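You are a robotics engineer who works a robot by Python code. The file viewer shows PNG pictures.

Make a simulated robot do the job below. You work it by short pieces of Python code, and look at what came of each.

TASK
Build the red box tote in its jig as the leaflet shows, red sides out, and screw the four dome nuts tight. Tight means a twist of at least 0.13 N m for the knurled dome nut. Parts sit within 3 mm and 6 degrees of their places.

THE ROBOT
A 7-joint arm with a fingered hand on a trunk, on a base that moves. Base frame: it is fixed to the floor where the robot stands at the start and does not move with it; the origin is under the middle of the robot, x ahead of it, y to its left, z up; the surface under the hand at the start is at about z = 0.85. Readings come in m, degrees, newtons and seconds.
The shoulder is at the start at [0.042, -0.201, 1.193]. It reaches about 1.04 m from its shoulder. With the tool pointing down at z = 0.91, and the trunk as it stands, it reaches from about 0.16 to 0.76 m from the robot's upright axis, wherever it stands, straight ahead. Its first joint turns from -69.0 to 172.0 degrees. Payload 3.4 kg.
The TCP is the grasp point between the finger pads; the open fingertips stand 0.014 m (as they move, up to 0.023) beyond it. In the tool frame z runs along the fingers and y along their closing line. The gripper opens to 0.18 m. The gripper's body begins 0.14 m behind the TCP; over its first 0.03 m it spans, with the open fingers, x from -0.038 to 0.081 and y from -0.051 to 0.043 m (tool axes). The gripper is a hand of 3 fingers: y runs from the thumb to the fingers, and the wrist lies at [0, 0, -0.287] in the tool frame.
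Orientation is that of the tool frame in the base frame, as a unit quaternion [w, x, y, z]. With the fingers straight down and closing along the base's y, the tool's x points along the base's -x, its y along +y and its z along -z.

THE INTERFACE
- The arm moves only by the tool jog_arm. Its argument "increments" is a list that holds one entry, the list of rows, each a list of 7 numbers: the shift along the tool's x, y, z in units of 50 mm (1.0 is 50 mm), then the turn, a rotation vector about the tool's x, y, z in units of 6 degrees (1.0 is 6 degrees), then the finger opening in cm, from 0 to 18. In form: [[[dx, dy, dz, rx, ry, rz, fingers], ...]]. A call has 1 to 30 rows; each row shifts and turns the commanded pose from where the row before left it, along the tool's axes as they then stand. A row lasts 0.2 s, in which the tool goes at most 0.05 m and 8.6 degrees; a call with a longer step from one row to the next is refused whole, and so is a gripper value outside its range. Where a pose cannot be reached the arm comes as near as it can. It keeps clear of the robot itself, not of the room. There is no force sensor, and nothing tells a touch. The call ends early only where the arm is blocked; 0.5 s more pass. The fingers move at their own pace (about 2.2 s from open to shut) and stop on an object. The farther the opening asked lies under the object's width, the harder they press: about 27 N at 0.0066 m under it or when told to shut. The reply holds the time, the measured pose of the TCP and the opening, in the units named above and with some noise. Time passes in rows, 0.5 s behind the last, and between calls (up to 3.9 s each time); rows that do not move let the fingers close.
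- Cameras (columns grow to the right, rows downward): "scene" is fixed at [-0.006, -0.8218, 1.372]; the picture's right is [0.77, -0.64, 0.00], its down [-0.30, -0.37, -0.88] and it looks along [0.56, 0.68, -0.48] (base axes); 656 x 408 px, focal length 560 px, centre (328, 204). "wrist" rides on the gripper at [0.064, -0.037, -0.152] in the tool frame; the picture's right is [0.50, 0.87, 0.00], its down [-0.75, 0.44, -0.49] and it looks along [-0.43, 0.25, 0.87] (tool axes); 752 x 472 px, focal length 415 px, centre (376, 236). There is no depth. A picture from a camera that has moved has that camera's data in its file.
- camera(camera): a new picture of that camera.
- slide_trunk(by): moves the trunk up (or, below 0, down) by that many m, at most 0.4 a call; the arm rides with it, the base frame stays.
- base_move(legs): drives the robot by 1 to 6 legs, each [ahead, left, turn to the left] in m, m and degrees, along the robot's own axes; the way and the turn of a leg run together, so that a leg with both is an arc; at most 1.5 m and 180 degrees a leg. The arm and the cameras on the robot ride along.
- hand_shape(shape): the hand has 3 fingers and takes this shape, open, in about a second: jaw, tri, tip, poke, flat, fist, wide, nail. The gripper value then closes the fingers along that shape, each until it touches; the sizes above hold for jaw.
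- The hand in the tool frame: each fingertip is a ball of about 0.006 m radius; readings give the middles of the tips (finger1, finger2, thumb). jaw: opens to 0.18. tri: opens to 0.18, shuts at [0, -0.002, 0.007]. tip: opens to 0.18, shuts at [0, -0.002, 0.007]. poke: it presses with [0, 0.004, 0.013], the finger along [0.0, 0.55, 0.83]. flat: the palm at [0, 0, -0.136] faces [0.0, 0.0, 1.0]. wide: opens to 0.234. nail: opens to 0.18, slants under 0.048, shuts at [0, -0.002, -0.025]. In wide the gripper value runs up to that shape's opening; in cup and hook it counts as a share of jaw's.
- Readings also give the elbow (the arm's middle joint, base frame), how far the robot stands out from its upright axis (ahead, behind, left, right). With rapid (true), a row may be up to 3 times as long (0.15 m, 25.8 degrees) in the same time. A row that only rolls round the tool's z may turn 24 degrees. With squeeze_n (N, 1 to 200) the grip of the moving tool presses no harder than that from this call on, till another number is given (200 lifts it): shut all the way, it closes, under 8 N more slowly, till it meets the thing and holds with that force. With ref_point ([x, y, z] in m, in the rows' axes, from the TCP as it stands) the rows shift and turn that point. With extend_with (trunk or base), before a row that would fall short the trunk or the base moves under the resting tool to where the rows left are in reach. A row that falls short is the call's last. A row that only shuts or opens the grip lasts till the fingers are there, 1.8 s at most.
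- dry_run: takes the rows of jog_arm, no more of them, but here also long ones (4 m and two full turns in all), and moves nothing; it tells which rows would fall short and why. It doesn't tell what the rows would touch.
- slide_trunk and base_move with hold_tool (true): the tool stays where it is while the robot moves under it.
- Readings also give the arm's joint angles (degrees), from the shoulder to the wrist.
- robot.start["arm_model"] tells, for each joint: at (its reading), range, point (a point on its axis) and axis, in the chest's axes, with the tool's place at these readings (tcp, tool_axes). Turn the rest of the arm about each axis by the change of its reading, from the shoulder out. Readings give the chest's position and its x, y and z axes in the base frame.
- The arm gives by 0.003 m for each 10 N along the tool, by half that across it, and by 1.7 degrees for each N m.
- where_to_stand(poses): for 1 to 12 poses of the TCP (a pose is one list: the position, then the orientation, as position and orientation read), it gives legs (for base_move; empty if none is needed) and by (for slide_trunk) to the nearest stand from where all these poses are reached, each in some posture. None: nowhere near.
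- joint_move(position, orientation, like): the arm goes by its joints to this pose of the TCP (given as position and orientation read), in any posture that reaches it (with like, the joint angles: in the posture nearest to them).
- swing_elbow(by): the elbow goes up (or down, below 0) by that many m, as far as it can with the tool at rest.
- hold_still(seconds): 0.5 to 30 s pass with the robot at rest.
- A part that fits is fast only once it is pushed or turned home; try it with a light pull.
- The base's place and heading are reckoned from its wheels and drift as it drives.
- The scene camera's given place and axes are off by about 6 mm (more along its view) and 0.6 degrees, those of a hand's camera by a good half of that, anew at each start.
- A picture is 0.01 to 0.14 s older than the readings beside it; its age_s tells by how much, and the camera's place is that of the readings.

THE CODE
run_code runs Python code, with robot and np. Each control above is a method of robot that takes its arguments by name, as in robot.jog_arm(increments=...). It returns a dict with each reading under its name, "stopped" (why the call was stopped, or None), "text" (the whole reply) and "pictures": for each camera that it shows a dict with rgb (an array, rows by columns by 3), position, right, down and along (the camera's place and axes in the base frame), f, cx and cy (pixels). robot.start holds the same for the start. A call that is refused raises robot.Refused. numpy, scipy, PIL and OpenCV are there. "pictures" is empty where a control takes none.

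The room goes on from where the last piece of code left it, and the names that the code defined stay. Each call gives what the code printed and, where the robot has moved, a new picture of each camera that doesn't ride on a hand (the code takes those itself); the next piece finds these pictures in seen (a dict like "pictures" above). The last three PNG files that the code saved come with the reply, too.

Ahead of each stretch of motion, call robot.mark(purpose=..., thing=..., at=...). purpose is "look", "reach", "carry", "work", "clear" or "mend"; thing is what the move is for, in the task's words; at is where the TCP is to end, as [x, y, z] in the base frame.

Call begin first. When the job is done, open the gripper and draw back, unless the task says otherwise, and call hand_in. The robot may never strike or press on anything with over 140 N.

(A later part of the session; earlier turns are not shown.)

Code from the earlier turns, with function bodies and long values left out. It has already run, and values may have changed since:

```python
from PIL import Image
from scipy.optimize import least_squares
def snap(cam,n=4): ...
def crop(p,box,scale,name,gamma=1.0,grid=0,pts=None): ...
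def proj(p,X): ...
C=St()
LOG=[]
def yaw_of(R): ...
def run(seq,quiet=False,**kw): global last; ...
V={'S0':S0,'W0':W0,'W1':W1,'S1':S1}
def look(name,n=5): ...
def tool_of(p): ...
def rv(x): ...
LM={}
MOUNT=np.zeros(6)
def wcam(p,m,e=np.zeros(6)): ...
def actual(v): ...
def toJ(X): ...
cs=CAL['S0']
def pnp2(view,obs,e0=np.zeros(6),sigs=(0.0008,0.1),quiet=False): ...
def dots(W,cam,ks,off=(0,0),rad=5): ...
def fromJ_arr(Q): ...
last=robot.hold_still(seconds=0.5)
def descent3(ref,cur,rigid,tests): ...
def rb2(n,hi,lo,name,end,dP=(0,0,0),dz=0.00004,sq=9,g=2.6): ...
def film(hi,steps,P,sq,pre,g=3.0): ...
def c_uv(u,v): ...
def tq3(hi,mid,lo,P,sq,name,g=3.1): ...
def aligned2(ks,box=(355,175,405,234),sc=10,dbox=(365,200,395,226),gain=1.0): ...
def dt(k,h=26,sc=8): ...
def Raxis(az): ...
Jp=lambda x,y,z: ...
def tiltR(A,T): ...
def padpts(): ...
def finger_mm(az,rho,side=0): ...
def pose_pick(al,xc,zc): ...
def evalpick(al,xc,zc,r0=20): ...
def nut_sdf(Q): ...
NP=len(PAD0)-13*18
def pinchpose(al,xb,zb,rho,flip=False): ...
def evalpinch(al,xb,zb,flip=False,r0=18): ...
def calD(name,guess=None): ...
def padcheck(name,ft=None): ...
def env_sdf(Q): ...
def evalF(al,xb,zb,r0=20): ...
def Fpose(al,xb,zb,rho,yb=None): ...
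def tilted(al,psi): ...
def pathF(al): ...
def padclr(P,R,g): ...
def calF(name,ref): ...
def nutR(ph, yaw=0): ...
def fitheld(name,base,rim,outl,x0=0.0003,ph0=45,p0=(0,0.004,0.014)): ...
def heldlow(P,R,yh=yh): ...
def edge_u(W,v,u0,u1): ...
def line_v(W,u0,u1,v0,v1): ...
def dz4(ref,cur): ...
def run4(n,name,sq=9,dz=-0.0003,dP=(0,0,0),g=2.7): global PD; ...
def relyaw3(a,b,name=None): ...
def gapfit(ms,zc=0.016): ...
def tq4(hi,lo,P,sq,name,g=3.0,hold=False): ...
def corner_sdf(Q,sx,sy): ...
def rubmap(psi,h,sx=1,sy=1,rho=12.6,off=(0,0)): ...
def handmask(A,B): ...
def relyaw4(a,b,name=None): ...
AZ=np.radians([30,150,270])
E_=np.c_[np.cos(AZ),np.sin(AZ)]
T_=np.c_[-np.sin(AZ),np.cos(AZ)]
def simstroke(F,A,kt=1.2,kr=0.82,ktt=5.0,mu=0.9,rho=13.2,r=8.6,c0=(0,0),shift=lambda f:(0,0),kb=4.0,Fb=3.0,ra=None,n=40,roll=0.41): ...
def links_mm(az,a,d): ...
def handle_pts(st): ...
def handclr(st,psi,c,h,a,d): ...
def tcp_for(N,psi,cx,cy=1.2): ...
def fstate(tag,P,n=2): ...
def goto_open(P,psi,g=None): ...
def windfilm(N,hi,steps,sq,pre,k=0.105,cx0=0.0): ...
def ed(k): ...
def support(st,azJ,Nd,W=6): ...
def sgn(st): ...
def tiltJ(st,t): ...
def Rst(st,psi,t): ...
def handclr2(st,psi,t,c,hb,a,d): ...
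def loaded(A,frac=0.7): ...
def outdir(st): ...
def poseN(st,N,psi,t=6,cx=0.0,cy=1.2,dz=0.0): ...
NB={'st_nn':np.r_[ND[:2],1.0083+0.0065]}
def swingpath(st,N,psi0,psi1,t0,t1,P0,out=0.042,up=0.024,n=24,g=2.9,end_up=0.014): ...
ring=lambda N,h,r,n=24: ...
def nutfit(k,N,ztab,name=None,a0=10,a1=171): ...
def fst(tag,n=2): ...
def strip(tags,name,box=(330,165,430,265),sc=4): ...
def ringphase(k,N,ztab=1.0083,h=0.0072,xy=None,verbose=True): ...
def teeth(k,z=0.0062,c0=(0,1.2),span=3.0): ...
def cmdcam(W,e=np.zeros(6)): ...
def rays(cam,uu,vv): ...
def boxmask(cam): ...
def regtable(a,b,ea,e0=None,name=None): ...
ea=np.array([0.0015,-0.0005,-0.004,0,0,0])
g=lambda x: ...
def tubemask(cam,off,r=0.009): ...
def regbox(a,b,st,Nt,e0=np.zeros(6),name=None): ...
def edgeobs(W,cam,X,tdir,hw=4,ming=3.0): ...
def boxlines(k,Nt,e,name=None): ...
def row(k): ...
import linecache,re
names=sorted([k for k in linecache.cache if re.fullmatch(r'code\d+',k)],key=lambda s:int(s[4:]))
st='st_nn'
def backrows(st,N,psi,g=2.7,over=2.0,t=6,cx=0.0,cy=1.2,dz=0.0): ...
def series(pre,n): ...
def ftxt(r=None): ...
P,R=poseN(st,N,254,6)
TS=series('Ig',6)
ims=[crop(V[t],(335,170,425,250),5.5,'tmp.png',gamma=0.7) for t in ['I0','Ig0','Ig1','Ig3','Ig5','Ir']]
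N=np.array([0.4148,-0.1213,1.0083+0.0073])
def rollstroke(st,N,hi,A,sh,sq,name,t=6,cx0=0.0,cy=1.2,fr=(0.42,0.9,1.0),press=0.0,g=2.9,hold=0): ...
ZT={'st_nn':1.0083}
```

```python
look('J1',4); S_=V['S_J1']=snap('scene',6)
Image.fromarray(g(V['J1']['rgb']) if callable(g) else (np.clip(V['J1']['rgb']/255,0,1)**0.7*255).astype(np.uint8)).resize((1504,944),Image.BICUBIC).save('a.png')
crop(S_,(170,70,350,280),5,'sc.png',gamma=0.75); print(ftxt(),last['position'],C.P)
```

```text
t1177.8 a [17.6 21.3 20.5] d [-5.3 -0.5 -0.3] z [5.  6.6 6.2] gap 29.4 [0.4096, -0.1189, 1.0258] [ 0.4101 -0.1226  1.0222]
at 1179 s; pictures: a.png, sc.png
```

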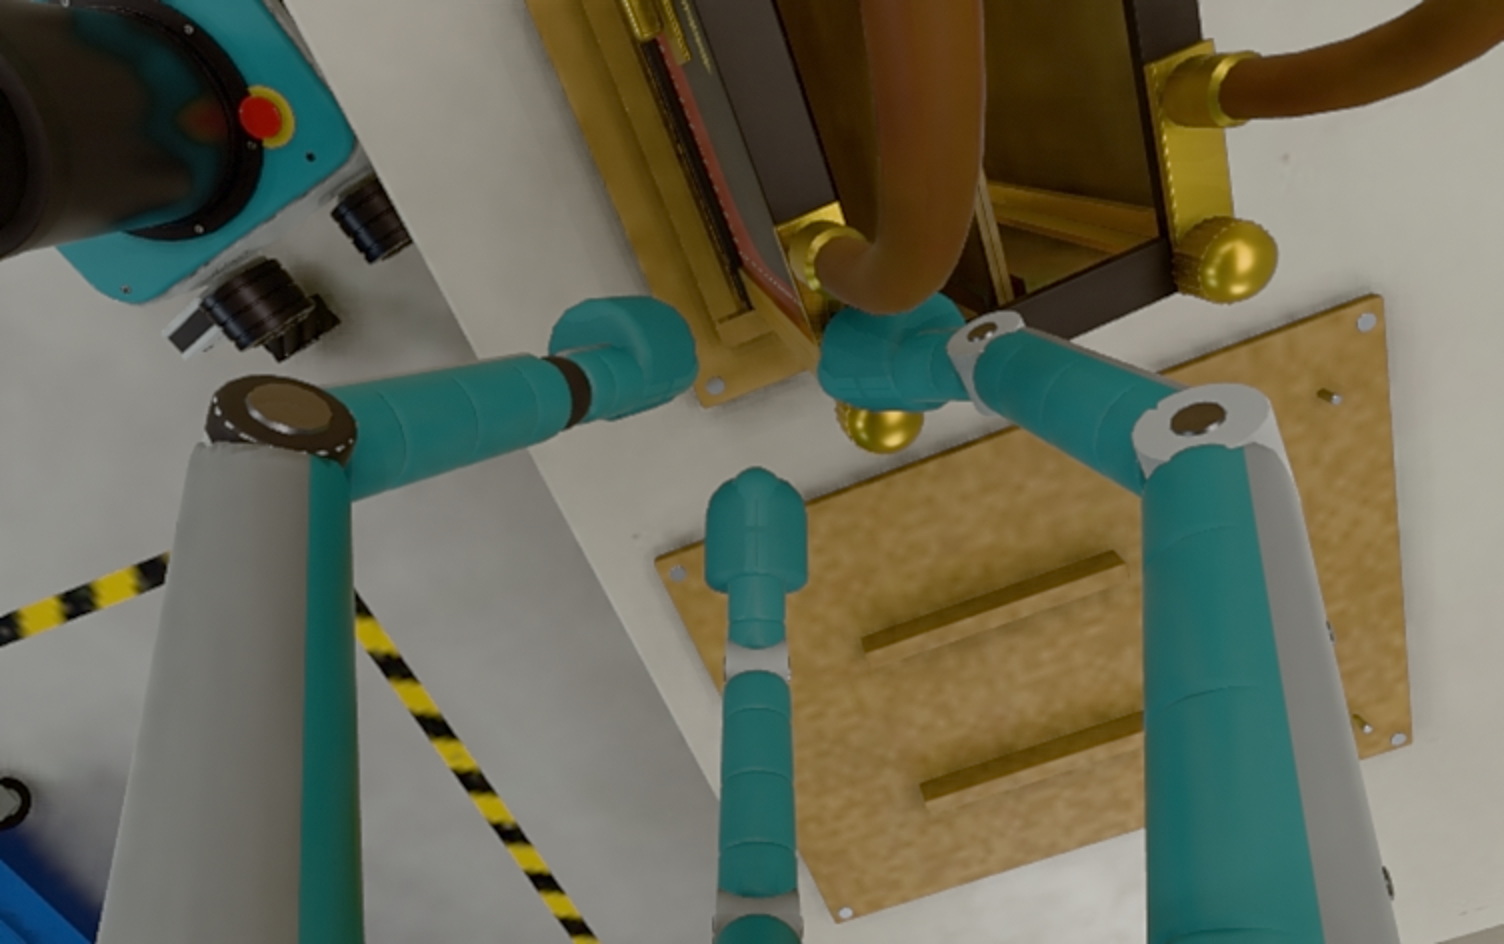

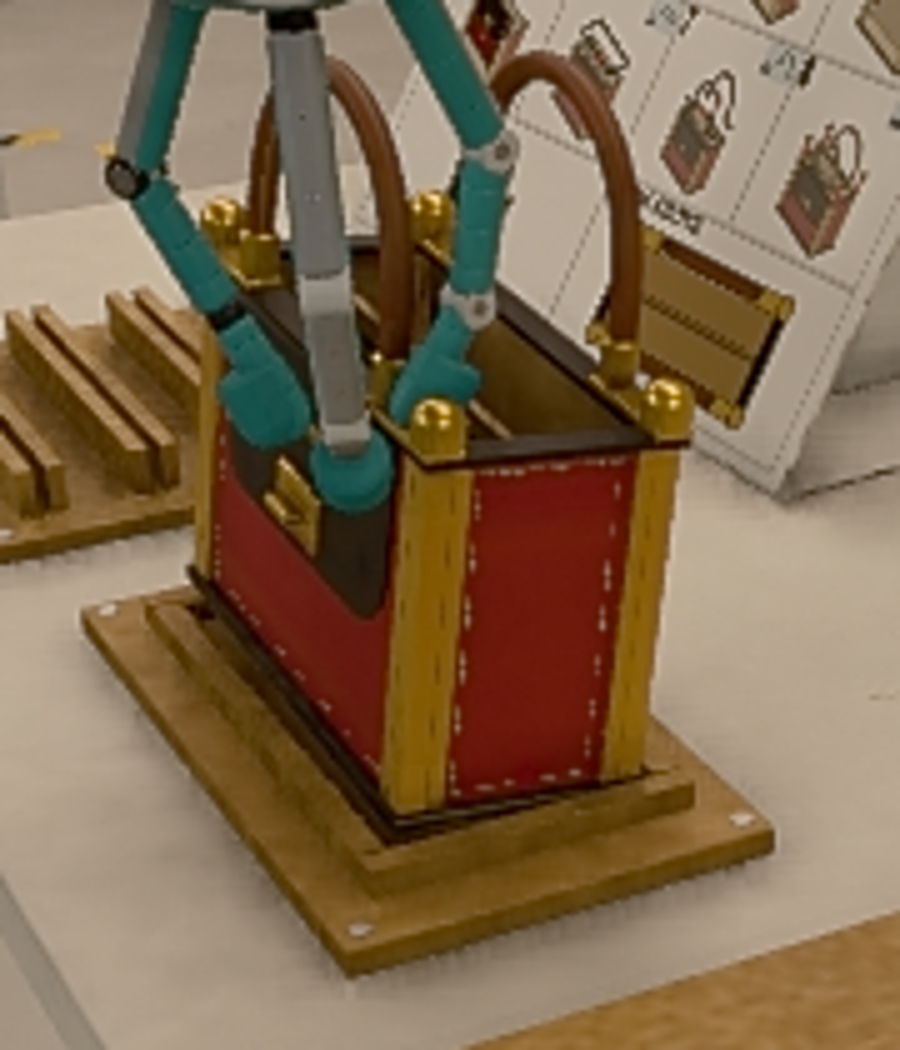

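```python
S_=V['S_J1']; c_=dict(cs); c_['rgb']=S_['rgb']
crop(S_,(180,170,290,275),10,'a.png',gamma=0.6,grid=10)
crop(S_,(200,100,320,175),10,'b.png',gamma=0.7,grid=10,pts=proj(cs,np.array([np.r_[LM[k][:2],1.0184] for k in ('st_nn','st_np','st_pn','st_pp')])))
crop(V['J1'],(250,0,680,240),3.5,'c.png',gamma=0.6,grid=20)
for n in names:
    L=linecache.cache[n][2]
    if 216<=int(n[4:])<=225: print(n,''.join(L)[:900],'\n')
```

```text
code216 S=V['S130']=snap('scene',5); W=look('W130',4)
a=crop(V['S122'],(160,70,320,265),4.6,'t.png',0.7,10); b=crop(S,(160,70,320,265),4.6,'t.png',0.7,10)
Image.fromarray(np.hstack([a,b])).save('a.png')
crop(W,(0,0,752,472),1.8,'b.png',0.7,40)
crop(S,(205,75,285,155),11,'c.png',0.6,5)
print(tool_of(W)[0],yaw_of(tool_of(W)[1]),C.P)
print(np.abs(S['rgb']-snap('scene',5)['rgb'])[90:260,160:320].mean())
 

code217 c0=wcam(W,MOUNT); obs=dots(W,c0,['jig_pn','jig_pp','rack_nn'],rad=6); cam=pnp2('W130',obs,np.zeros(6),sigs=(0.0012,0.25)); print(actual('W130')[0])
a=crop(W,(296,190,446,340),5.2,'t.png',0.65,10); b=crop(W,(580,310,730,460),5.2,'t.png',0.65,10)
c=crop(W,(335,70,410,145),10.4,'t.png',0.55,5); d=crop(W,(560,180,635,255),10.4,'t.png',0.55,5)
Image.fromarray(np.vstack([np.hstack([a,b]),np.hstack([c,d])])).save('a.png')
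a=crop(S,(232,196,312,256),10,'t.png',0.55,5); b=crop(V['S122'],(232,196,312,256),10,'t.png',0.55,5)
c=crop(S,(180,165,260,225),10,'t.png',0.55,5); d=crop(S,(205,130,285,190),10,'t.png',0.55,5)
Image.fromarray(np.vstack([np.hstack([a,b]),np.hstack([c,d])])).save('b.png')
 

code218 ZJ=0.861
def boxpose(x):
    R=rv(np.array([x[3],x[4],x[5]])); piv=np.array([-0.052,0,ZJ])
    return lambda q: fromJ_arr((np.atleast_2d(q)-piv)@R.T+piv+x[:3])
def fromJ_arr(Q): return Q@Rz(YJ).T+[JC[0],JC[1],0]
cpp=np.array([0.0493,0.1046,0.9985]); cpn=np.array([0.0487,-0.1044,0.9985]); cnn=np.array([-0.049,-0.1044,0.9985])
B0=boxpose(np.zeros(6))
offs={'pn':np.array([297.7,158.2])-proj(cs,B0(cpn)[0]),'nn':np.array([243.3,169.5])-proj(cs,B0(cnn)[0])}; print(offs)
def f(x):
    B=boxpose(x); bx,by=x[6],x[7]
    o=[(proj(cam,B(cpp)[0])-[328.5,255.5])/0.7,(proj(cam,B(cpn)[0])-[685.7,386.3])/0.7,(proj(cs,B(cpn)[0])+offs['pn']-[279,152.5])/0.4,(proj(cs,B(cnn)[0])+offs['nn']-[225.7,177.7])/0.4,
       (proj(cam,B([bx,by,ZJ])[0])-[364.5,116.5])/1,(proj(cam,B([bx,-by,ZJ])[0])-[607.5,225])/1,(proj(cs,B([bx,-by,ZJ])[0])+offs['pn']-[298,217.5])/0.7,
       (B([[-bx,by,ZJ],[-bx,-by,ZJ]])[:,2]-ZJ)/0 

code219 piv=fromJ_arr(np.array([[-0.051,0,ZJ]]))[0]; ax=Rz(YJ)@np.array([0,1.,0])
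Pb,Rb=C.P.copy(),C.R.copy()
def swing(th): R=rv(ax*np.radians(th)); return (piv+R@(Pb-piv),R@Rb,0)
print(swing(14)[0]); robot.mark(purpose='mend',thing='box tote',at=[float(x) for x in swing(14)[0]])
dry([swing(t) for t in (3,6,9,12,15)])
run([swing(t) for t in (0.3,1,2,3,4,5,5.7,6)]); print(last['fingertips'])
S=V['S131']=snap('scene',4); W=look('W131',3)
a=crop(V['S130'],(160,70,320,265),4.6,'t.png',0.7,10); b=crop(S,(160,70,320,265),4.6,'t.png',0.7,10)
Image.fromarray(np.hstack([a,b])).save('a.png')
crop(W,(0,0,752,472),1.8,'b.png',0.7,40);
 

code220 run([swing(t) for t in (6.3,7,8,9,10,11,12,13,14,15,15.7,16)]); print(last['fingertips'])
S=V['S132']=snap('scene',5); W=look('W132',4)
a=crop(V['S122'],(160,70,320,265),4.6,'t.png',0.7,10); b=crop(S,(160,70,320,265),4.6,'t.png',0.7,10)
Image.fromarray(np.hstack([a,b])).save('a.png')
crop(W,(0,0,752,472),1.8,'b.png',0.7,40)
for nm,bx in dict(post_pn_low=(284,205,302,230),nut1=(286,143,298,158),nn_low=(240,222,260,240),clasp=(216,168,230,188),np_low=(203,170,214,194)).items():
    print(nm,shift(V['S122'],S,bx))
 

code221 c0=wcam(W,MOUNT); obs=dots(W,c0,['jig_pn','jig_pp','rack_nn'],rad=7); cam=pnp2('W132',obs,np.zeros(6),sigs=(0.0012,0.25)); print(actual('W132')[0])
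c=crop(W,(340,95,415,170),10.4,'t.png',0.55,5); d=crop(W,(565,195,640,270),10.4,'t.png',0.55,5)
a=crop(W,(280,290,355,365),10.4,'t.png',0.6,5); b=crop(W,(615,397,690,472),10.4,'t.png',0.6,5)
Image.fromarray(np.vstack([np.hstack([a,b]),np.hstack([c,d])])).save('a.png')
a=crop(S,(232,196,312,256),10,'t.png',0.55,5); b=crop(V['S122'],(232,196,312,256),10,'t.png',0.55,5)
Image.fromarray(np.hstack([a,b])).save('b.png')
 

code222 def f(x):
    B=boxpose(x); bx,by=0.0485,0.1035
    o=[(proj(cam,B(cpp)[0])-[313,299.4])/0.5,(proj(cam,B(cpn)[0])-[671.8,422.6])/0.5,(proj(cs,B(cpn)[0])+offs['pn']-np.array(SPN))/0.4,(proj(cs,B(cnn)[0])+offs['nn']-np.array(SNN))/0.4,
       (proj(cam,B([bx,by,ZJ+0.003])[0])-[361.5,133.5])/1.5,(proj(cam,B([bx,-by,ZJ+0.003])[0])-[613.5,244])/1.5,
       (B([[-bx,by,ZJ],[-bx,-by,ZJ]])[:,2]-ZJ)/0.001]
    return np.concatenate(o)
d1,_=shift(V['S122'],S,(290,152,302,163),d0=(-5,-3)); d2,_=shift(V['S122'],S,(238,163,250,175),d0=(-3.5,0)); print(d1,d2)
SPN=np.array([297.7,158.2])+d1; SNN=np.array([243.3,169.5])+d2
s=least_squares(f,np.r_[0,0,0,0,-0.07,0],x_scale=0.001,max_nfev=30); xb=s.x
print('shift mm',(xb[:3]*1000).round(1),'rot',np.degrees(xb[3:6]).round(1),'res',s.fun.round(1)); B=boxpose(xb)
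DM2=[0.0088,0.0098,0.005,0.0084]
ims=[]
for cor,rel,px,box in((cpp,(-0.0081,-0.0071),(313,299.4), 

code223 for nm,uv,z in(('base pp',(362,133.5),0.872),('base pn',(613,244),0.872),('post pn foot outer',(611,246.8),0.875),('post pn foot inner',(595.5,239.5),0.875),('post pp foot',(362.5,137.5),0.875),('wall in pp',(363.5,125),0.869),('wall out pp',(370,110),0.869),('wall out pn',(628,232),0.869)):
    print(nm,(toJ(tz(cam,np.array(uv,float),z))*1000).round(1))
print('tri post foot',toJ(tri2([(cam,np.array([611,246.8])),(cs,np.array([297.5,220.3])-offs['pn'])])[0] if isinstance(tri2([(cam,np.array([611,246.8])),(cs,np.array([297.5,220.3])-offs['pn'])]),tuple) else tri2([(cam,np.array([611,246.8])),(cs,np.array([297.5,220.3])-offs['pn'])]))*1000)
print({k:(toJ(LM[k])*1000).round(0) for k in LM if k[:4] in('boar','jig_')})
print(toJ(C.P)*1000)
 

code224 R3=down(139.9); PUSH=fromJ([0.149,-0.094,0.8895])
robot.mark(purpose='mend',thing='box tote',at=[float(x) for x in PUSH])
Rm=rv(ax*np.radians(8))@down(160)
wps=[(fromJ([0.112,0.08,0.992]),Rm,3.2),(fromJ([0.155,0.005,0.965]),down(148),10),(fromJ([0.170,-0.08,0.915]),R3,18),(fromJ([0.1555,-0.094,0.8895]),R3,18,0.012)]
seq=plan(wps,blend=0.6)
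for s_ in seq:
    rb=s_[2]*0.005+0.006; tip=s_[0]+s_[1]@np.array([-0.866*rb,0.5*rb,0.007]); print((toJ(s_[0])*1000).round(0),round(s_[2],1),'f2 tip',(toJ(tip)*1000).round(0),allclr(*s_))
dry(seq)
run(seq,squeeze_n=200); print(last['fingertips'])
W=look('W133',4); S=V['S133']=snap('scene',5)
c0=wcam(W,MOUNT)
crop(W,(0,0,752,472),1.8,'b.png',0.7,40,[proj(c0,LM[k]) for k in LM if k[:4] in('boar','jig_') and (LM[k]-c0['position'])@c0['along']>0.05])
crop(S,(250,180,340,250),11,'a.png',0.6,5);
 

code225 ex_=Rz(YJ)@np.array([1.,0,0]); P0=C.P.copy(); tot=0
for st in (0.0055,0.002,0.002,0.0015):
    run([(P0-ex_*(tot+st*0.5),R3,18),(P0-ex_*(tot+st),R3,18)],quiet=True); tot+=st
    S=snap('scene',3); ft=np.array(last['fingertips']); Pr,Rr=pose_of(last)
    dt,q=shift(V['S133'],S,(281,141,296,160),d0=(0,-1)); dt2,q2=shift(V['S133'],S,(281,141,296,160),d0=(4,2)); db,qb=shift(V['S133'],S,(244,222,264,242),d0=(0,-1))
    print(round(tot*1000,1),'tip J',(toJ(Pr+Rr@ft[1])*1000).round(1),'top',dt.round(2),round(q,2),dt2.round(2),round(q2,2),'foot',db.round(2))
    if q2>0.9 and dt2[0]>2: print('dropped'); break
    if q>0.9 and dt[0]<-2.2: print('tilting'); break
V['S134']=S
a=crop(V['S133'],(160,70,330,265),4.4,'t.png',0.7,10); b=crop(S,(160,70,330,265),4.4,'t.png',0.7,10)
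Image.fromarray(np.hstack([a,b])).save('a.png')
at 1179 s; pictures: a.png, b.png, c.png
```

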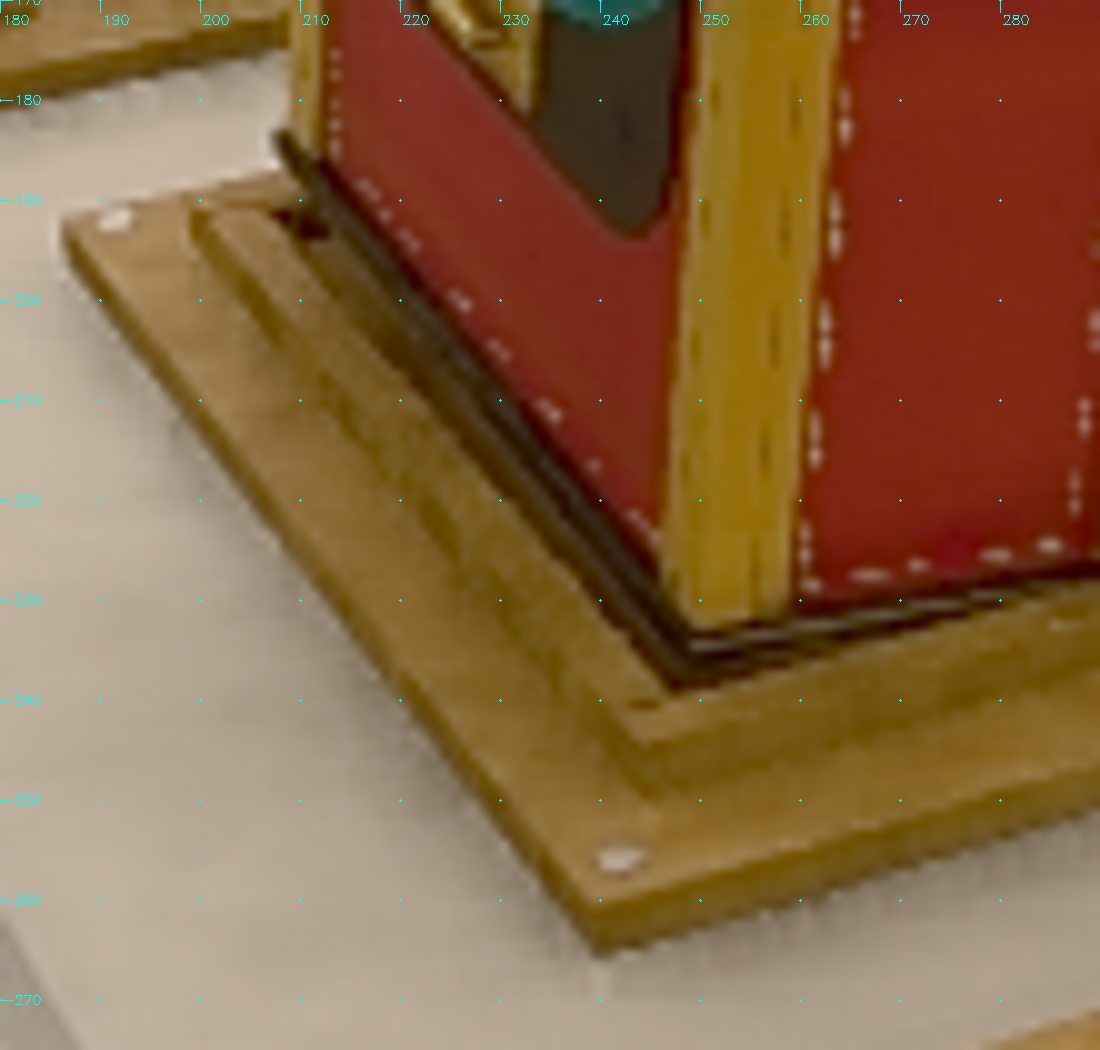

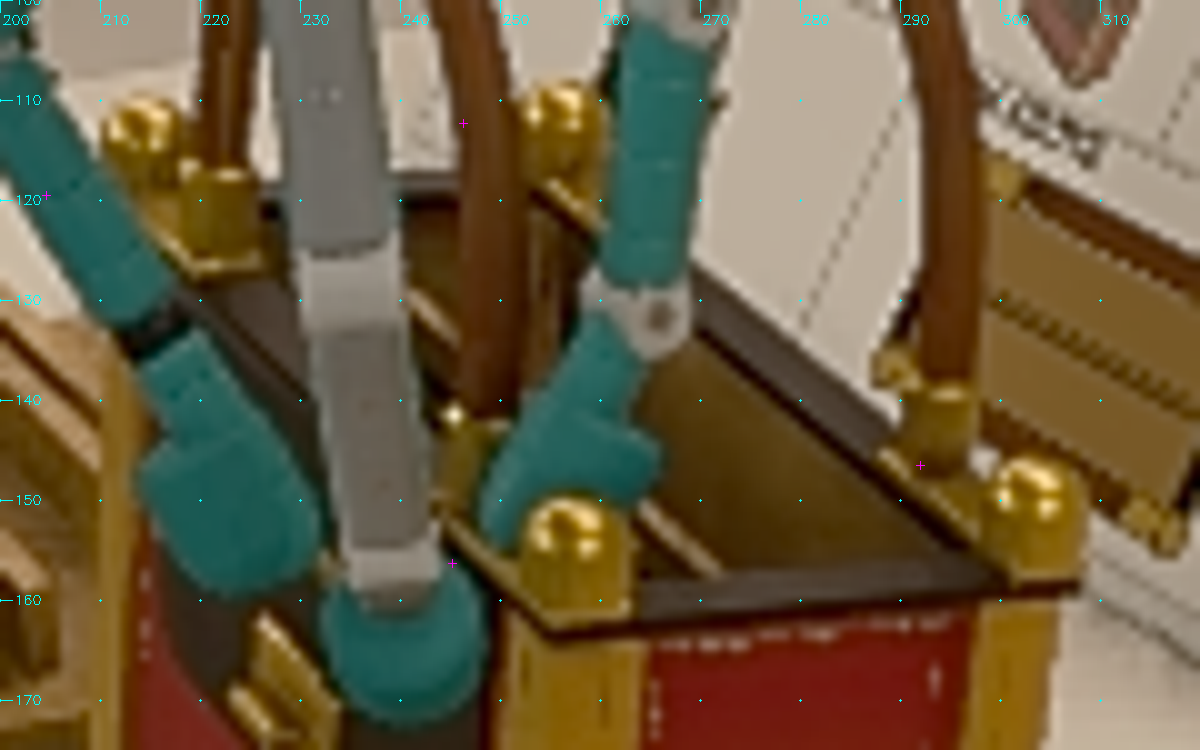

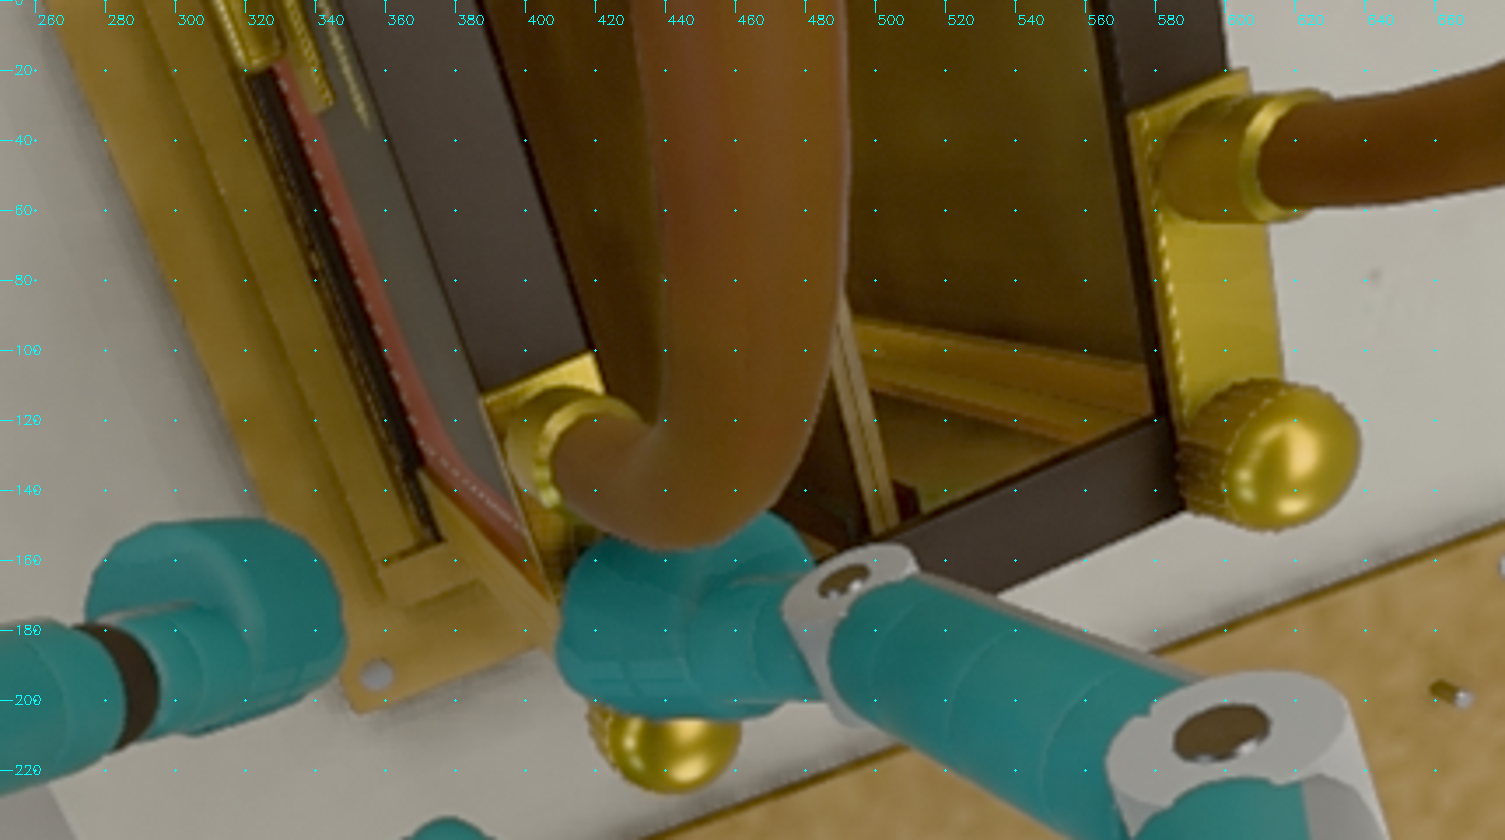

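```python
W=V['J1']; c0=wcam(W,MOUNT); obs=dots(W,c0,['jig_nn','board_np','board_pp','board_nn','board_pn'],rad=6); cam=pnp2('J1',obs,np.zeros(6),sigs=(0.0012,0.25)); Pa,Ra=actual('J1'); print('hand actual',Pa,'cmd',C.P)
SJ={k:toJ(LM[k]) for k in ('st_nn','st_np','st_pn','st_pp')}; print({k:(v*1000).round(1) for k,v in SJ.items()})
PIV=np.array([0.0485,-0.1035,0.861])
def BP(x): 
    R=rv(np.array(x[3:6])); return lambda q: fromJ_arr((np.atleast_2d(q)-PIV)@R.T+PIV+x[:3])
sob={'st_np':(214.2,109),'st_pp':(256,108.2),'st_nn':(257.2,149.5),'st_pn':(303.5,145.5)}
sx=abs(SJ['st_pn'][0]); sy=abs(SJ['st_pn'][1]); ye=-sy+0.0432
wob=[((sx+0.0067,ye,1.004),(605.5,20)),((sx-0.0067,ye,1.004),(573,33)),((-sx+0.0067,ye,1.004),(419,100.5)),((-sx-0.0067,ye,1.004),(388,114)),((sx,-sy,1.0125),(615,129.5))]
def f(x):
    B=BP(x); o=[(proj(cs,B(np.r_[SJ[k][:2],1.0184])[0])+x[6:8]-np.array(uv))/0.4 for k,uv in sob.items()]
    o+=[(proj(cam,B(np.array(q))[0])-np.array(uv))/1.5 for q,uv in wob]; o+=[(x[6:8]-[-0.5,-1.8])/0.7,[x[2]/0.001],x[:2]/0.004]
    return np.concatenate(o)
s=least_squares(f,np.r_[0,0,0,0.04,0.1,0,-0.5,-1.8],x_scale=[0.001]*3+[0.01]*3+[1,1],max_nfev=30); xb=s.x; B=BP(xb)
print('pivot shift',(xb[:3]*1000).round(1),'rot',np.degrees(xb[3:6]).round(2),'off',xb[6:].round(1),'res',s.fun.round(1))
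for nm,q in(('nn',(-0.0485,-0.1035,0.861)),('np',(-0.0485,0.1035,0.861)),('pp',(0.0485,0.1035,0.861)),('pn',PIV)): print(nm,(toJ(B(np.array(q))[0])*1000).round(1))
Rb=rv(xb[3:6]); inb=lambda X:((np.array([toJ(x) for x in np.atleast_2d(X)])-PIV-xb[:3])@Rb+PIV-np.r_[SJ['st_nn'][:2],1.004])*1000
for nm,az in(('f1',30),('f2',150),('th',-90)):
    F_=inb(Pa+finger_mm(az,21.3,0)@Ra.T/1000); print(nm,'ball in box frame',F_[NP:].mean(0).round(1),'clear tab/bar',np.round(corner_sdf(F_,1,1),1),'nut',(np.hypot(F_[:,0],F_[:,1])[F_[:,2]<11].min()-8.8).round(1))
```

```text
jig_nn [357.95 193.8 ] [-0.61 -1.52]
board_np [338.68 286.84] [-0.67 -3.6 ]
board_pp [683.35 161.03] [-1.45 -3.05]
board_nn [425.18 464.56] [0.77 2.76]
board_pn [702.29 377.91] [0.98 3.01]
J1 e [-1.7716 -3.3644  1.2336] [ 0.698  -0.5451 -0.0059] res [-0.2 -0.5  0.1  9.8  0.2  4.  -1.9 -0.6  1.2 -8.8]
hand actual [ 0.4064 -0.1205  1.027 ] cmd [ 0.4101 -0.1226  1.0222]
{'st_nn': array([ -41. ,  -97.5, 1010.8]), 'st_np': array([ -41. ,   95.2, 1010.8]), 'st_pn': array([  41.2,  -97.5, 1010.8]), 'st_pp': array([  41.2,   95.2, 1010.8])}
pivot shift [-2.2 -0.9 -0.6] rot [2.24 7.18 0.19] off [-0.2 -0.9] res [ 0.4  1.  -0.2 -1.3  0.1 -0.5 -0.5  0.  -1.5  0.2  0.4  0.2  0.1 -0.   0.5 -0.3  0.8  0.   0.4  1.3 -0.6 -0.6 -0.2]
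nn [ -50.  -105.   872.5]
np [-50.1 101.9 880.6]
pp [ 46.1 102.4 868.5]
pn [  46.3 -104.4  860.4]
f1 ball in box frame [-4.9 13.2  7.7] clear tab/bar [0.3 3.9] nut -5.8
f2 ball in box frame [-32.6 -10.    0.3] clear tab/bar [19.1 18.8] nut 18.9
th ball in box frame [-38.7  26.3   0.9] clear tab/bar [25.5 31.4] nut 32.1
at 1179 s; pictures: none, as the robot has not moved
```

```python
print('reading err',((tool_of(V['J1'])[0]-C.P)*1000).round(1))
eJ=regtable('Ir','J1',np.array([0.0015,-0.0005,-0.004,0,0,0]))
Pa=C.P+eJ[:3]; Ra=rv(eJ[3:])@C.R; cam=cmdcam(V['J1'],eJ)
s=least_squares(f,xb,x_scale=[0.001]*3+[0.01]*3+[1,1],max_nfev=30); xb=s.x; B=BP(xb); Rb=rv(xb[3:6])
print('pivot shift',(xb[:3]*1000).round(1),'rot',np.degrees(xb[3:6]).round(2),'off',xb[6:].round(1),'res',s.fun.round(1))
for nm,q in(('nn',(-0.0485,-0.1035,0.861)),('np',(-0.0485,0.1035,0.861)),('pp',(0.0485,0.1035,0.861)),('pn',PIV)): print(nm,(toJ(B(np.array(q))[0])*1000).round(1))
for nm,az in(('f1',30),('f2',150),('th',-90)):
    F_=inb(Pa+finger_mm(az,21.3,0)@Ra.T/1000); print(nm,'ball in box frame',F_[NP:].mean(0).round(1),'clear tab/bar',np.round(corner_sdf(F_,1,1),1),'nut',(np.hypot(F_[:,0],F_[:,1])[F_[:,2]<11].min()-8.8).round(1))
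q=np.array([-0.041,-0.0975+0.016,1.004]); c1=B(q)[0]
for fr in (0.25,0.5,0.75,1.0):
    x=xb.copy(); x[3:6]*=(1-fr); print(fr,((BP(x)(q)[0]-c1)*1000).round(1))
```

```text
reading err [-1.9  5.5  3.6]
Ir -> J1 8000 give world [-3.47  3.83  7.05] tool [-0.45 -5.11 -7.08] rot tool [-0.233  0.778 -0.104] mad 0.60
pivot shift [-1.9  0.4 -1.7] rot [2.23 7.39 0.16] off [-0.4 -1.1] res [ 0.7  0.9 -0.2 -1.   0.1 -0.8 -0.8  0.2 -0.8 -0.3  0.8 -0.2 -0.5  0.4 -0.2  0.3  1.   0.3  0.1  1.1 -1.7 -0.5  0.1]
nn [ -49.6 -103.6  871.8]
np [-49.7 103.3 879.8]
pp [ 46.5 103.8 867.4]
pn [  46.6 -103.1  859.3]
f1 ball in box frame [-4.2 13.2  6.6] clear tab/bar [-0.4  2.9] nut -5.8
f2 ball in box frame [-32.  -10.1  -0.5] clear tab/bar [18.5 18.2] nut 18.4
th ball in box frame [-38.   26.3  -0.3] clear tab/bar [24.7 30.7] nut 31.5
0.25 [-4.6  2.4 -2.5]
0.5 [-9.1  4.7 -5.2]
0.75 [-13.5   7.   -8.1]
1.0 [-17.8   9.3 -11.1]
at 1179 s; pictures: none, as the robot has not moved
```

```python
P0=C.P.copy(); R0=C.R; seq=[]
for fr in (0.04,0.14,0.28,0.44,0.6,0.75,0.88,0.97,1.03):
    x=xb.copy(); x[3:6]*=(1-fr); seq.append((P0+(BP(x)(q)[0]-c1)+np.array([0,0,0.005*min(1,fr*1.5)]),R0,2.9))
robot.mark(purpose='mend',thing='box tote',at=[float(x) for x in seq[-1][0]])
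run(seq); print(ftxt()); look('J2',1); look('J2',4); S_=V['S_J2']=snap('scene',6)
Image.fromarray((np.clip(V['J2']['rgb']/255,0,1)**0.7*255).astype(np.uint8)).resize((1504,944),Image.BICUBIC).save('a.png')
crop(S_,(170,70,350,280),5,'sc.png',gamma=0.75); print('err',((tool_of(V['J2'])[0]-C.P)*1000).round(1))
```

```text
t 1181.0 P [ 0.3914 -0.1107  1.0184] err mm [-0.4  2.4  2.7] rot err [-0.   -0.59  0.11] yaw -150.9 gap 0.0291 q [94.3, 80.2, -95.7, 125.5, -92.3, 81.9, -73.8] stopped None
t1181.0 a [21.5 21.3 20.5] d [-0.1 -0.5 -0.3] z [7.6 6.6 6.2] gap 29.1
err [-1.   2.9  2.7]
at 1181 s; pictures: scene, a.png, sc.png
```

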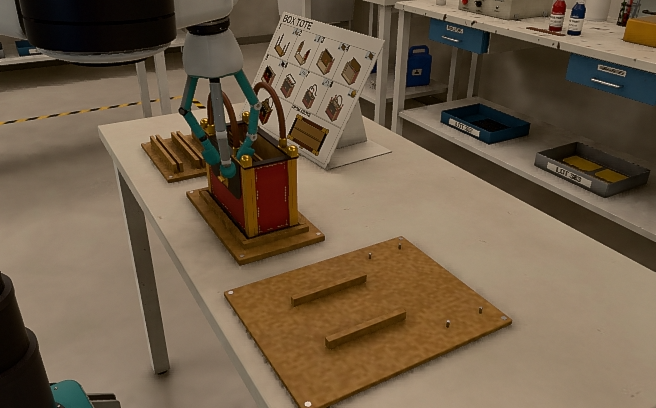

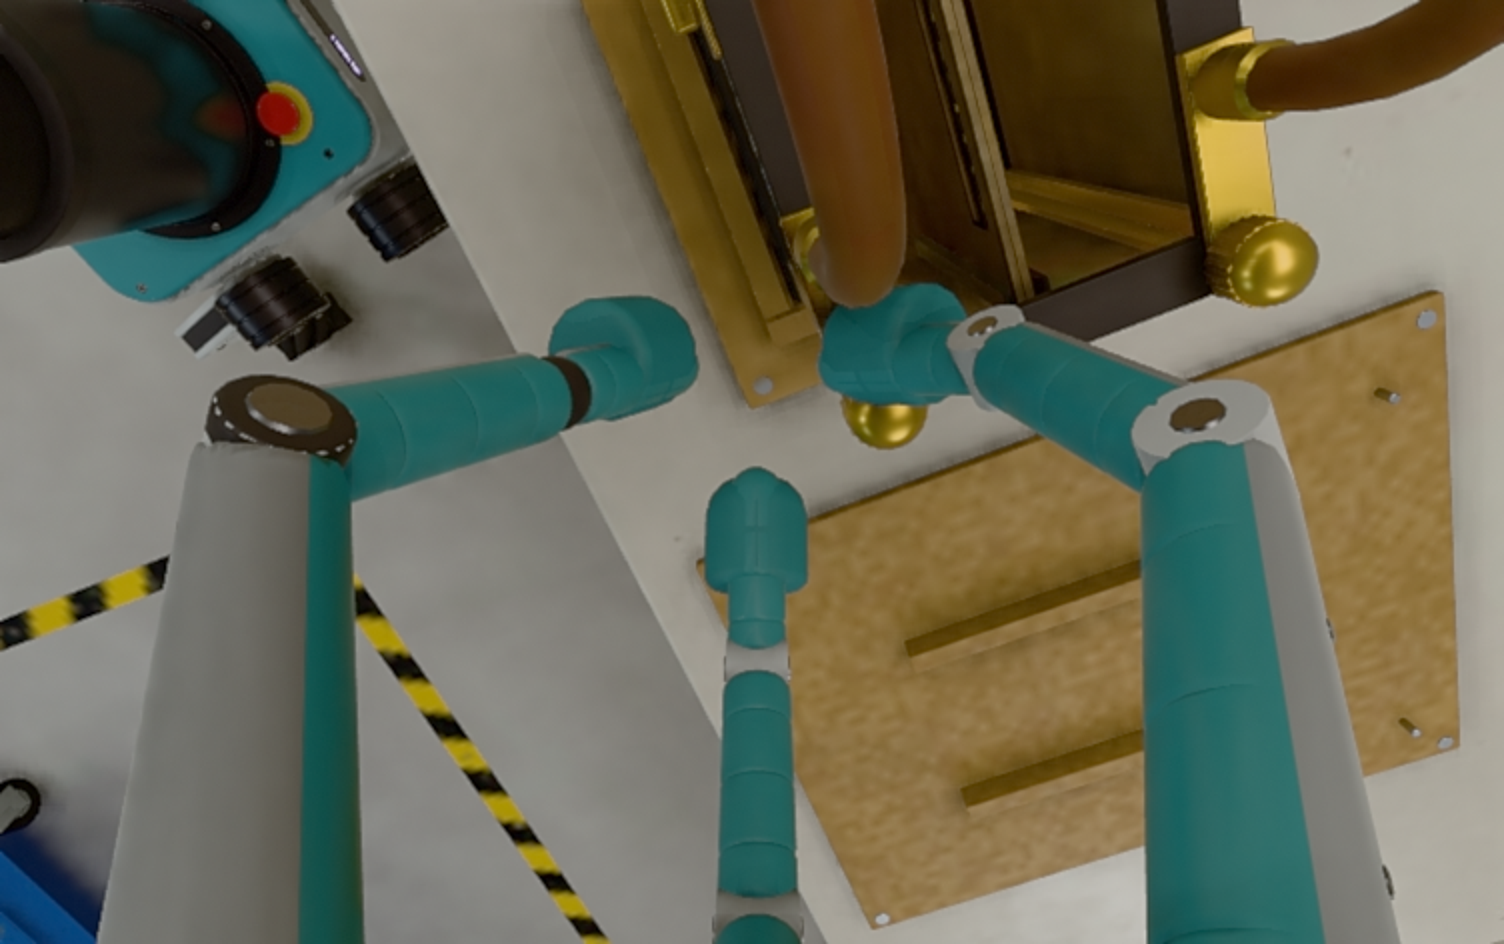

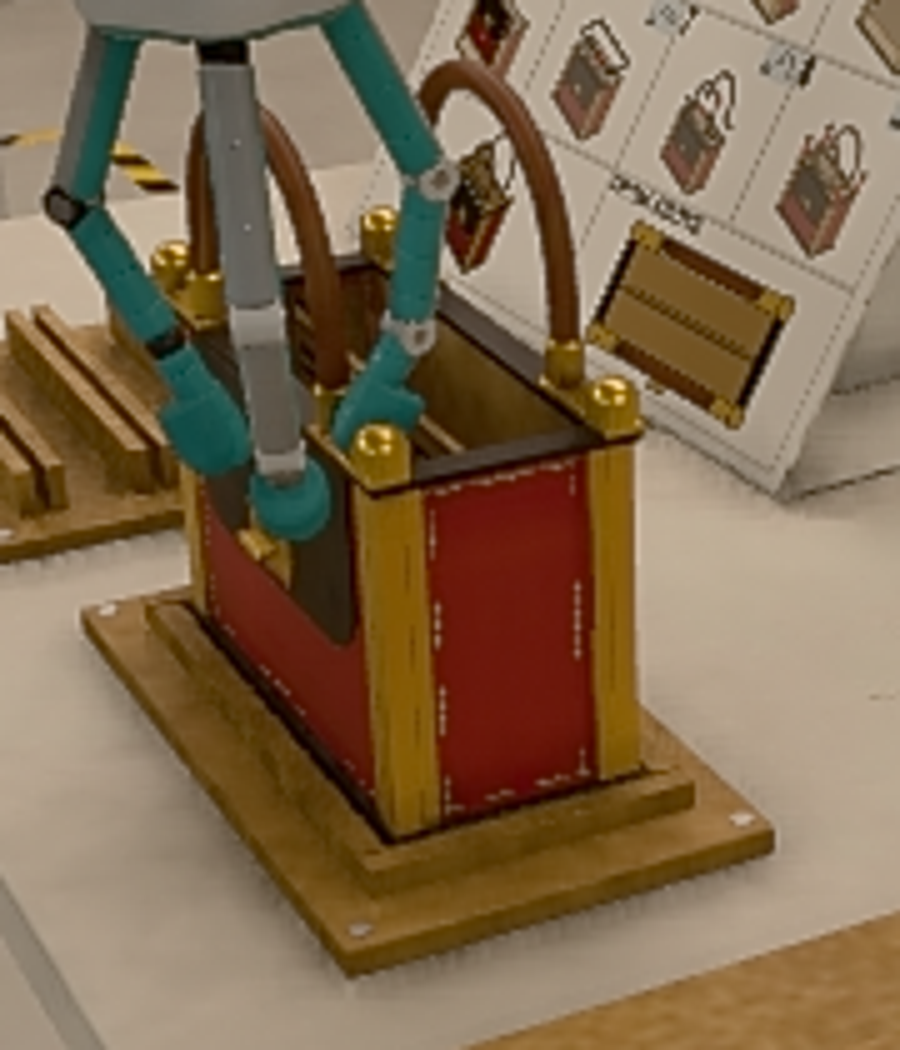

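```python
for k in ['H1','H2','H3','H4','H5','H6','H7','I0','Ig0','Ir','J0','Jg','Jr','J2']:
    r=V[k]['read']; P,R=V[k]['cmd']; e=(tool_of(V[k])[0]-P)*1000
    print(k,'t%.1f'%r['clock'],'err',e.round(1),((np.array(r['position'])-P)*1000).round(1),'chest',np.round(np.array(r['chest position'])*1000,1),r['chest axes'][2],r['joint angles'])
print()
for P,R,g_,r in LOG:
    if g_>=2.3 and r.get('shape')=='jaw':
        ft=np.array(r['fingertips'])*1000; a=(ft[:,:2]*E_).sum(1); d=(ft[:,:2]*T_).sum(1); an=6.5+g_*5
        if (np.abs(d).max()>2.2 or np.ptp(a)>3.2) and r['finger_gap']*100>g_-0.6 and r['clock']>300:
            print('t%.1f g%.1f'%(r['clock'],g_),'P',P.round(4),'err',((np.array(r['position'])-P)*1000).round(1),'a-nom',(a-an).round(1),'d',d.round(1),'z',ft[:,2].round(1))
```

```text
H1 t1161.9 err [ 1.7  0.1 -2.4] [ 2.5  0.1 -0.1] chest [  24.3  168.5 1312.7] [0.0118, -0.0056, 0.9999] [99.5, 78.4, -100.2, 121.1, -90.3, 82.1, -121.5]
H2 t1163.3 err [ 1.6 -0.2 -2.8] [ 2.1 -0.  -0.7] chest [  24.3  168.3 1312.7] [0.0118, -0.0058, 0.9999] [99.4, 78.3, -100.2, 121.2, -90.4, 82.1, -121.4]
H3 t1164.1 err [1.6 0.2 0.2] [1.4 1.1 2.2] chest [  24.6  169.6 1312.8] [0.011, -0.0058, 0.9999] [98.9, 78.5, -99.9, 121.4, -90.8, 81.7, -115.6]
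H4 t1165.0 err [1.4 0.4 0.7] [ 1.3 -0.6  0.7] chest [  24.5  170.1 1312.8] [0.011, -0.0055, 0.9999] [98.5, 78.2, -99.5, 121.2, -90.8, 81.9, -107.6]
H5 t1165.8 err [2.5 2.  0.2] [2.9 2.1 1.7] chest [  24.5  169.8 1312.4] [0.0113, -0.0052, 0.9999] [98.0, 77.9, -99.0, 120.9, -90.8, 82.1, -98.5]
H6 t1166.7 err [-0.9 -3.1 -1.7] [-0.2 -3.3  0.5] chest [  22.5  166.5 1313. ] [0.0105, -0.0072, 0.9999] [97.6, 78.2, -98.7, 121.3, -91.3, 82.2, -90.4]
H7 t1168.2 err [ 1.4 -0.6 -0.8] [1.6 0.6 0.1] chest [  25.2  169.6 1312.4] [0.0118, -0.0056, 0.9999] [97.9, 78.5, -98.2, 121.5, -90.8, 82.5, -90.5]
I0 t1169.5 err [ 1.8  0.9 -2.3] [ 1.5  0.7 -1.3] chest [  25.1  169.6 1312.4] [0.0118, -0.0056, 0.9999] [98.1, 78.3, -98.3, 121.0, -90.3, 82.8, -121.8]
Ig0 t1171.4 err [ 1.8  1.9 -0.4] [2.6 0.5 0.8] chest [  24.7  169.9 1312.5] [0.0114, -0.0054, 0.9999] [96.4, 78.4, -96.3, 121.1, -90.5, 83.1, -85.6]
Ir t1172.6 err [ 1.6  1.6 -2.1] [ 2.4  1.6 -0.9] chest [  25.1  169.9 1312.4] [0.0118, -0.0054, 0.9999] [96.3, 78.5, -96.4, 121.1, -90.6, 82.9, -85.7]
J0 t1174.6 err [ 0.8  0.1 -2.6] [ 2.   0.1 -1.9] chest [  25.2  169.7 1312.4] [0.0118, -0.0056, 0.9999] [97.1, 78.4, -97.5, 121.2, -90.7, 82.7, -122.6]
Jg t1176.6 err [ 1.4  2.9 -2.3] [ 0.3  2.5 -1.4] chest [  24.   172.2 1315.8] [0.0108, -0.0041, 0.9999] [94.9, 79.0, -96.0, 121.7, -91.2, 82.4, -76.5]
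Jr t1177.8 err [-2.   4.1  2.4] [-0.5  3.7  3.6] chest [  21.6  172.2 1316.2] [0.0091, -0.0032, 1.0] [95.1, 79.3, -95.7, 121.9, -91.0, 82.5, -76.8]
J2 t1181.0 err [-1.   2.9  2.7] [-0.4  2.4  2.7] chest [  21.6  172.5 1316.2] [0.0091, -0.003, 1.0] [94.3, 80.2, -95.7, 125.5, -92.3, 81.9, -73.8]

t379.0 g2.4 P [ 0.4956 -0.1367  1.0178] err [ 1.6  2.4 -0.3] a-nom [-0.8  0.4 -0.1] d [0.1 3.5 0.6] z [7.2 7.6 6.8]
t440.6 g2.4 P [0.5287 0.0503 1.0195] err [ 2.   0.9 -0.3] a-nom [-3.6 -2.9 -5.4] d [-2.2  2.   0. ] z [6.  6.  4.7]
t441.4 g2.4 P [0.5287 0.0503 1.0195] err [ 1.6  0.7 -0.5] a-nom [-3.6 -2.9 -5.4] d [-2.2  2.   0. ] z [6.  6.  4.7]
t454.6 g2.6 P [0.5271 0.049  1.0173] err [2.6 0.1 0.7] a-nom [-6.1 -3.6 -2.8] d [-2.9  1.3  0. ] z [5.5 5.6 5.9]
t633.2 g2.6 P [0.4491 0.0653 1.0188] err [ 1.6 -0.1 -1.2] a-nom [-3.8 -6.2 -3.6] d [-0.3 -3.6  0. ] z [6.5 6.  6.7]
t634.6 g2.6 P [0.448  0.066  1.0188] err [-0.2  1.4 -1.7] a-nom [-3.9 -4.6 -3.6] d [-0.7 -4.   0. ] z [5.9 6.7 6.7]
t642.5 g3.0 P [0.4494 0.0665 1.0188] err [ 0.4 -3.6 -2.3] a-nom [ 0.3  0.5 -0.8] d [-0.3  8.7  0.6] z [6.6 6.9 8.6]
t673.9 g3.0 P [0.4484 0.0652 1.0188] err [ 0.7  1.3 -0.7] a-nom [-13.   -7.8  -3.5] d [11.3 -2.3 -0.9] z [2.  5.8 5.5]
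t1177.8 g2.9 P [ 0.4101 -0.1226  1.0222] err [-0.5  3.7  3.6] a-nom [-3.4  0.3 -0.5] d [-5.3 -0.5 -0.3] z [5.  6.6 6.2]
at 1181 s; pictures: none, as the robot has not moved
```

```python
for k in ['H0','H2','I0','J0','H3','H4','H5','H7','Ig0','Ir']: regtable('H1',k,ea)
print()
for k in ['H3','H4','H5','H7','Ig0','Ir']: regtable('I0',k,ea)
print()
for k in ['H4','H5','H7','Ig0']: regtable('Ir',k,ea)
print()
for a_,b_ in (('H2','H3'),('H3','H4'),('H4','H5'),('H5','H7')): regtable(a_,b_,ea)
```

```text
H1 -> H0 8000 give world [-0.08 -0.42 -0.4 ] tool [-0.45  0.02  0.37] rot tool [ 0.016 -0.011  0.167] mad 0.35
H1 -> H2 8000 give world [ 0.04 -0.24 -0.89] tool [-0.29  0.05  0.87] rot tool [-0.005 -0.036  0.024] mad 0.30
H1 -> I0 8000 give world [ 0.17  0.49 -0.14] tool [0.51 0.01 0.19] rot tool [ 0.006 -0.062 -0.377] mad 0.30
H1 -> J0 8000 give world [-0.32  0.5  -1.1 ] tool [ 0.31 -0.51  1.1 ] rot tool [-0.223 -0.067 -0.239] mad 0.27
H1 -> H3 8000 give world [-0.17  0.15  1.89] tool [ 0.24 -0.1  -1.88] rot tool [-0.216  0.229 -0.398] mad 0.33
H1 -> H4 8000 give world [-0.18  0.47  2.48] tool [ 0.55 -0.28 -2.45] rot tool [-0.208  0.059 -0.433] mad 0.39
H1 -> H5 8000 give world [0.43 1.35 2.35] tool [ 1.55 -0.44 -2.22] rot tool [-0.164 -0.178 -0.481] mad 0.49
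H1 -> H7 8000 give world [0.09 1.03 1.56] tool [ 0.93 -0.66 -1.48] rot tool [-0.284  0.238 -0.277] mad 0.45
H1 -> Ig0 8000 give world [0.06 1.65 2.02] tool [ 1.28 -1.25 -1.91] rot tool [-0.012  0.199 -0.176] mad 0.65
H1 -> Ir 8000 give world [-1.39  0.77 -1.05] tool [-0.73 -1.47  0.97] rot tool [-0.256  0.241 -0.199] mad 0.59

I0 -> H3 8000 give world [-0.24 -0.43  2.17] tool [-0.29  0.06 -2.21] rot tool [-0.186  0.309 -0.006] mad 0.34
I0 -> H4 8000 give world [-0.32 -0.02  2.58] tool [ 0.07 -0.15 -2.59] rot tool [-0.187  0.108 -0.047] mad 0.31
I0 -> H5 8000 give world [0.44 0.84 2.57] tool [ 1.19 -0.11 -2.47] rot tool [-0.105 -0.15  -0.09 ] mad 0.49
I0 -> H7 8000 give world [-0.02  0.63  1.74] tool [ 0.6  -0.45 -1.69] rot tool [-0.259  0.279  0.118] mad 0.52
I0 -> Ig0 8000 give world [-0.02  1.37  2.38] tool [ 1.07 -1.08 -2.28] rot tool [0.02  0.25  0.211] mad 0.67
I0 -> Ir 8000 give world [-1.84  0.31 -1.15] tool [-1.37 -1.39  1.  ] rot tool [-0.277  0.303  0.15 ] mad 0.62

Ir -> H4 8000 give world [ 0.14 -0.45  2.4 ] tool [-0.09  0.46 -2.4 ] rot tool [-0.074 -0.097 -0.392] mad 0.59
Ir -> H5 8000 give world [1.09 0.35 2.21] tool [ 1.17  0.69 -2.09] rot tool [ 0.04  -0.428 -0.436] mad 0.49
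Ir -> H7 8000 give world [ 0.08 -0.15  1.22] tool [ 0.08  0.18 -1.21] rot tool [-0.207  0.063 -0.285] mad 0.45
Ir -> Ig0 8000 give world [0.03 0.58 1.22] tool [ 0.51 -0.43 -1.18] rot tool [ 0.017 -0.045 -0.164] mad 0.37

H2 -> H3 8000 give world [-0.08  0.34  2.92] tool [ 0.54 -0.04 -2.89] rot tool [-0.177  0.281 -0.411] mad 0.36
H3 -> H4 8000 give world [-0.12  0.38  0.29] tool [ 0.3  -0.28 -0.28] rot tool [-0.042 -0.236 -0.042] mad 0.37
H4 -> H5 8000 give world [ 0.57  0.47 -0.25] tool [0.7  0.14 0.33] rot tool [ 0.075 -0.257 -0.056] mad 0.33
H5 -> H7 8000 give world [-0.49 -0.28 -0.14] tool [-0.56 -0.13  0.08] rot tool [-0.089  0.509  0.218] mad 0.54
at 1181 s; pictures: none, as the robot has not moved
```

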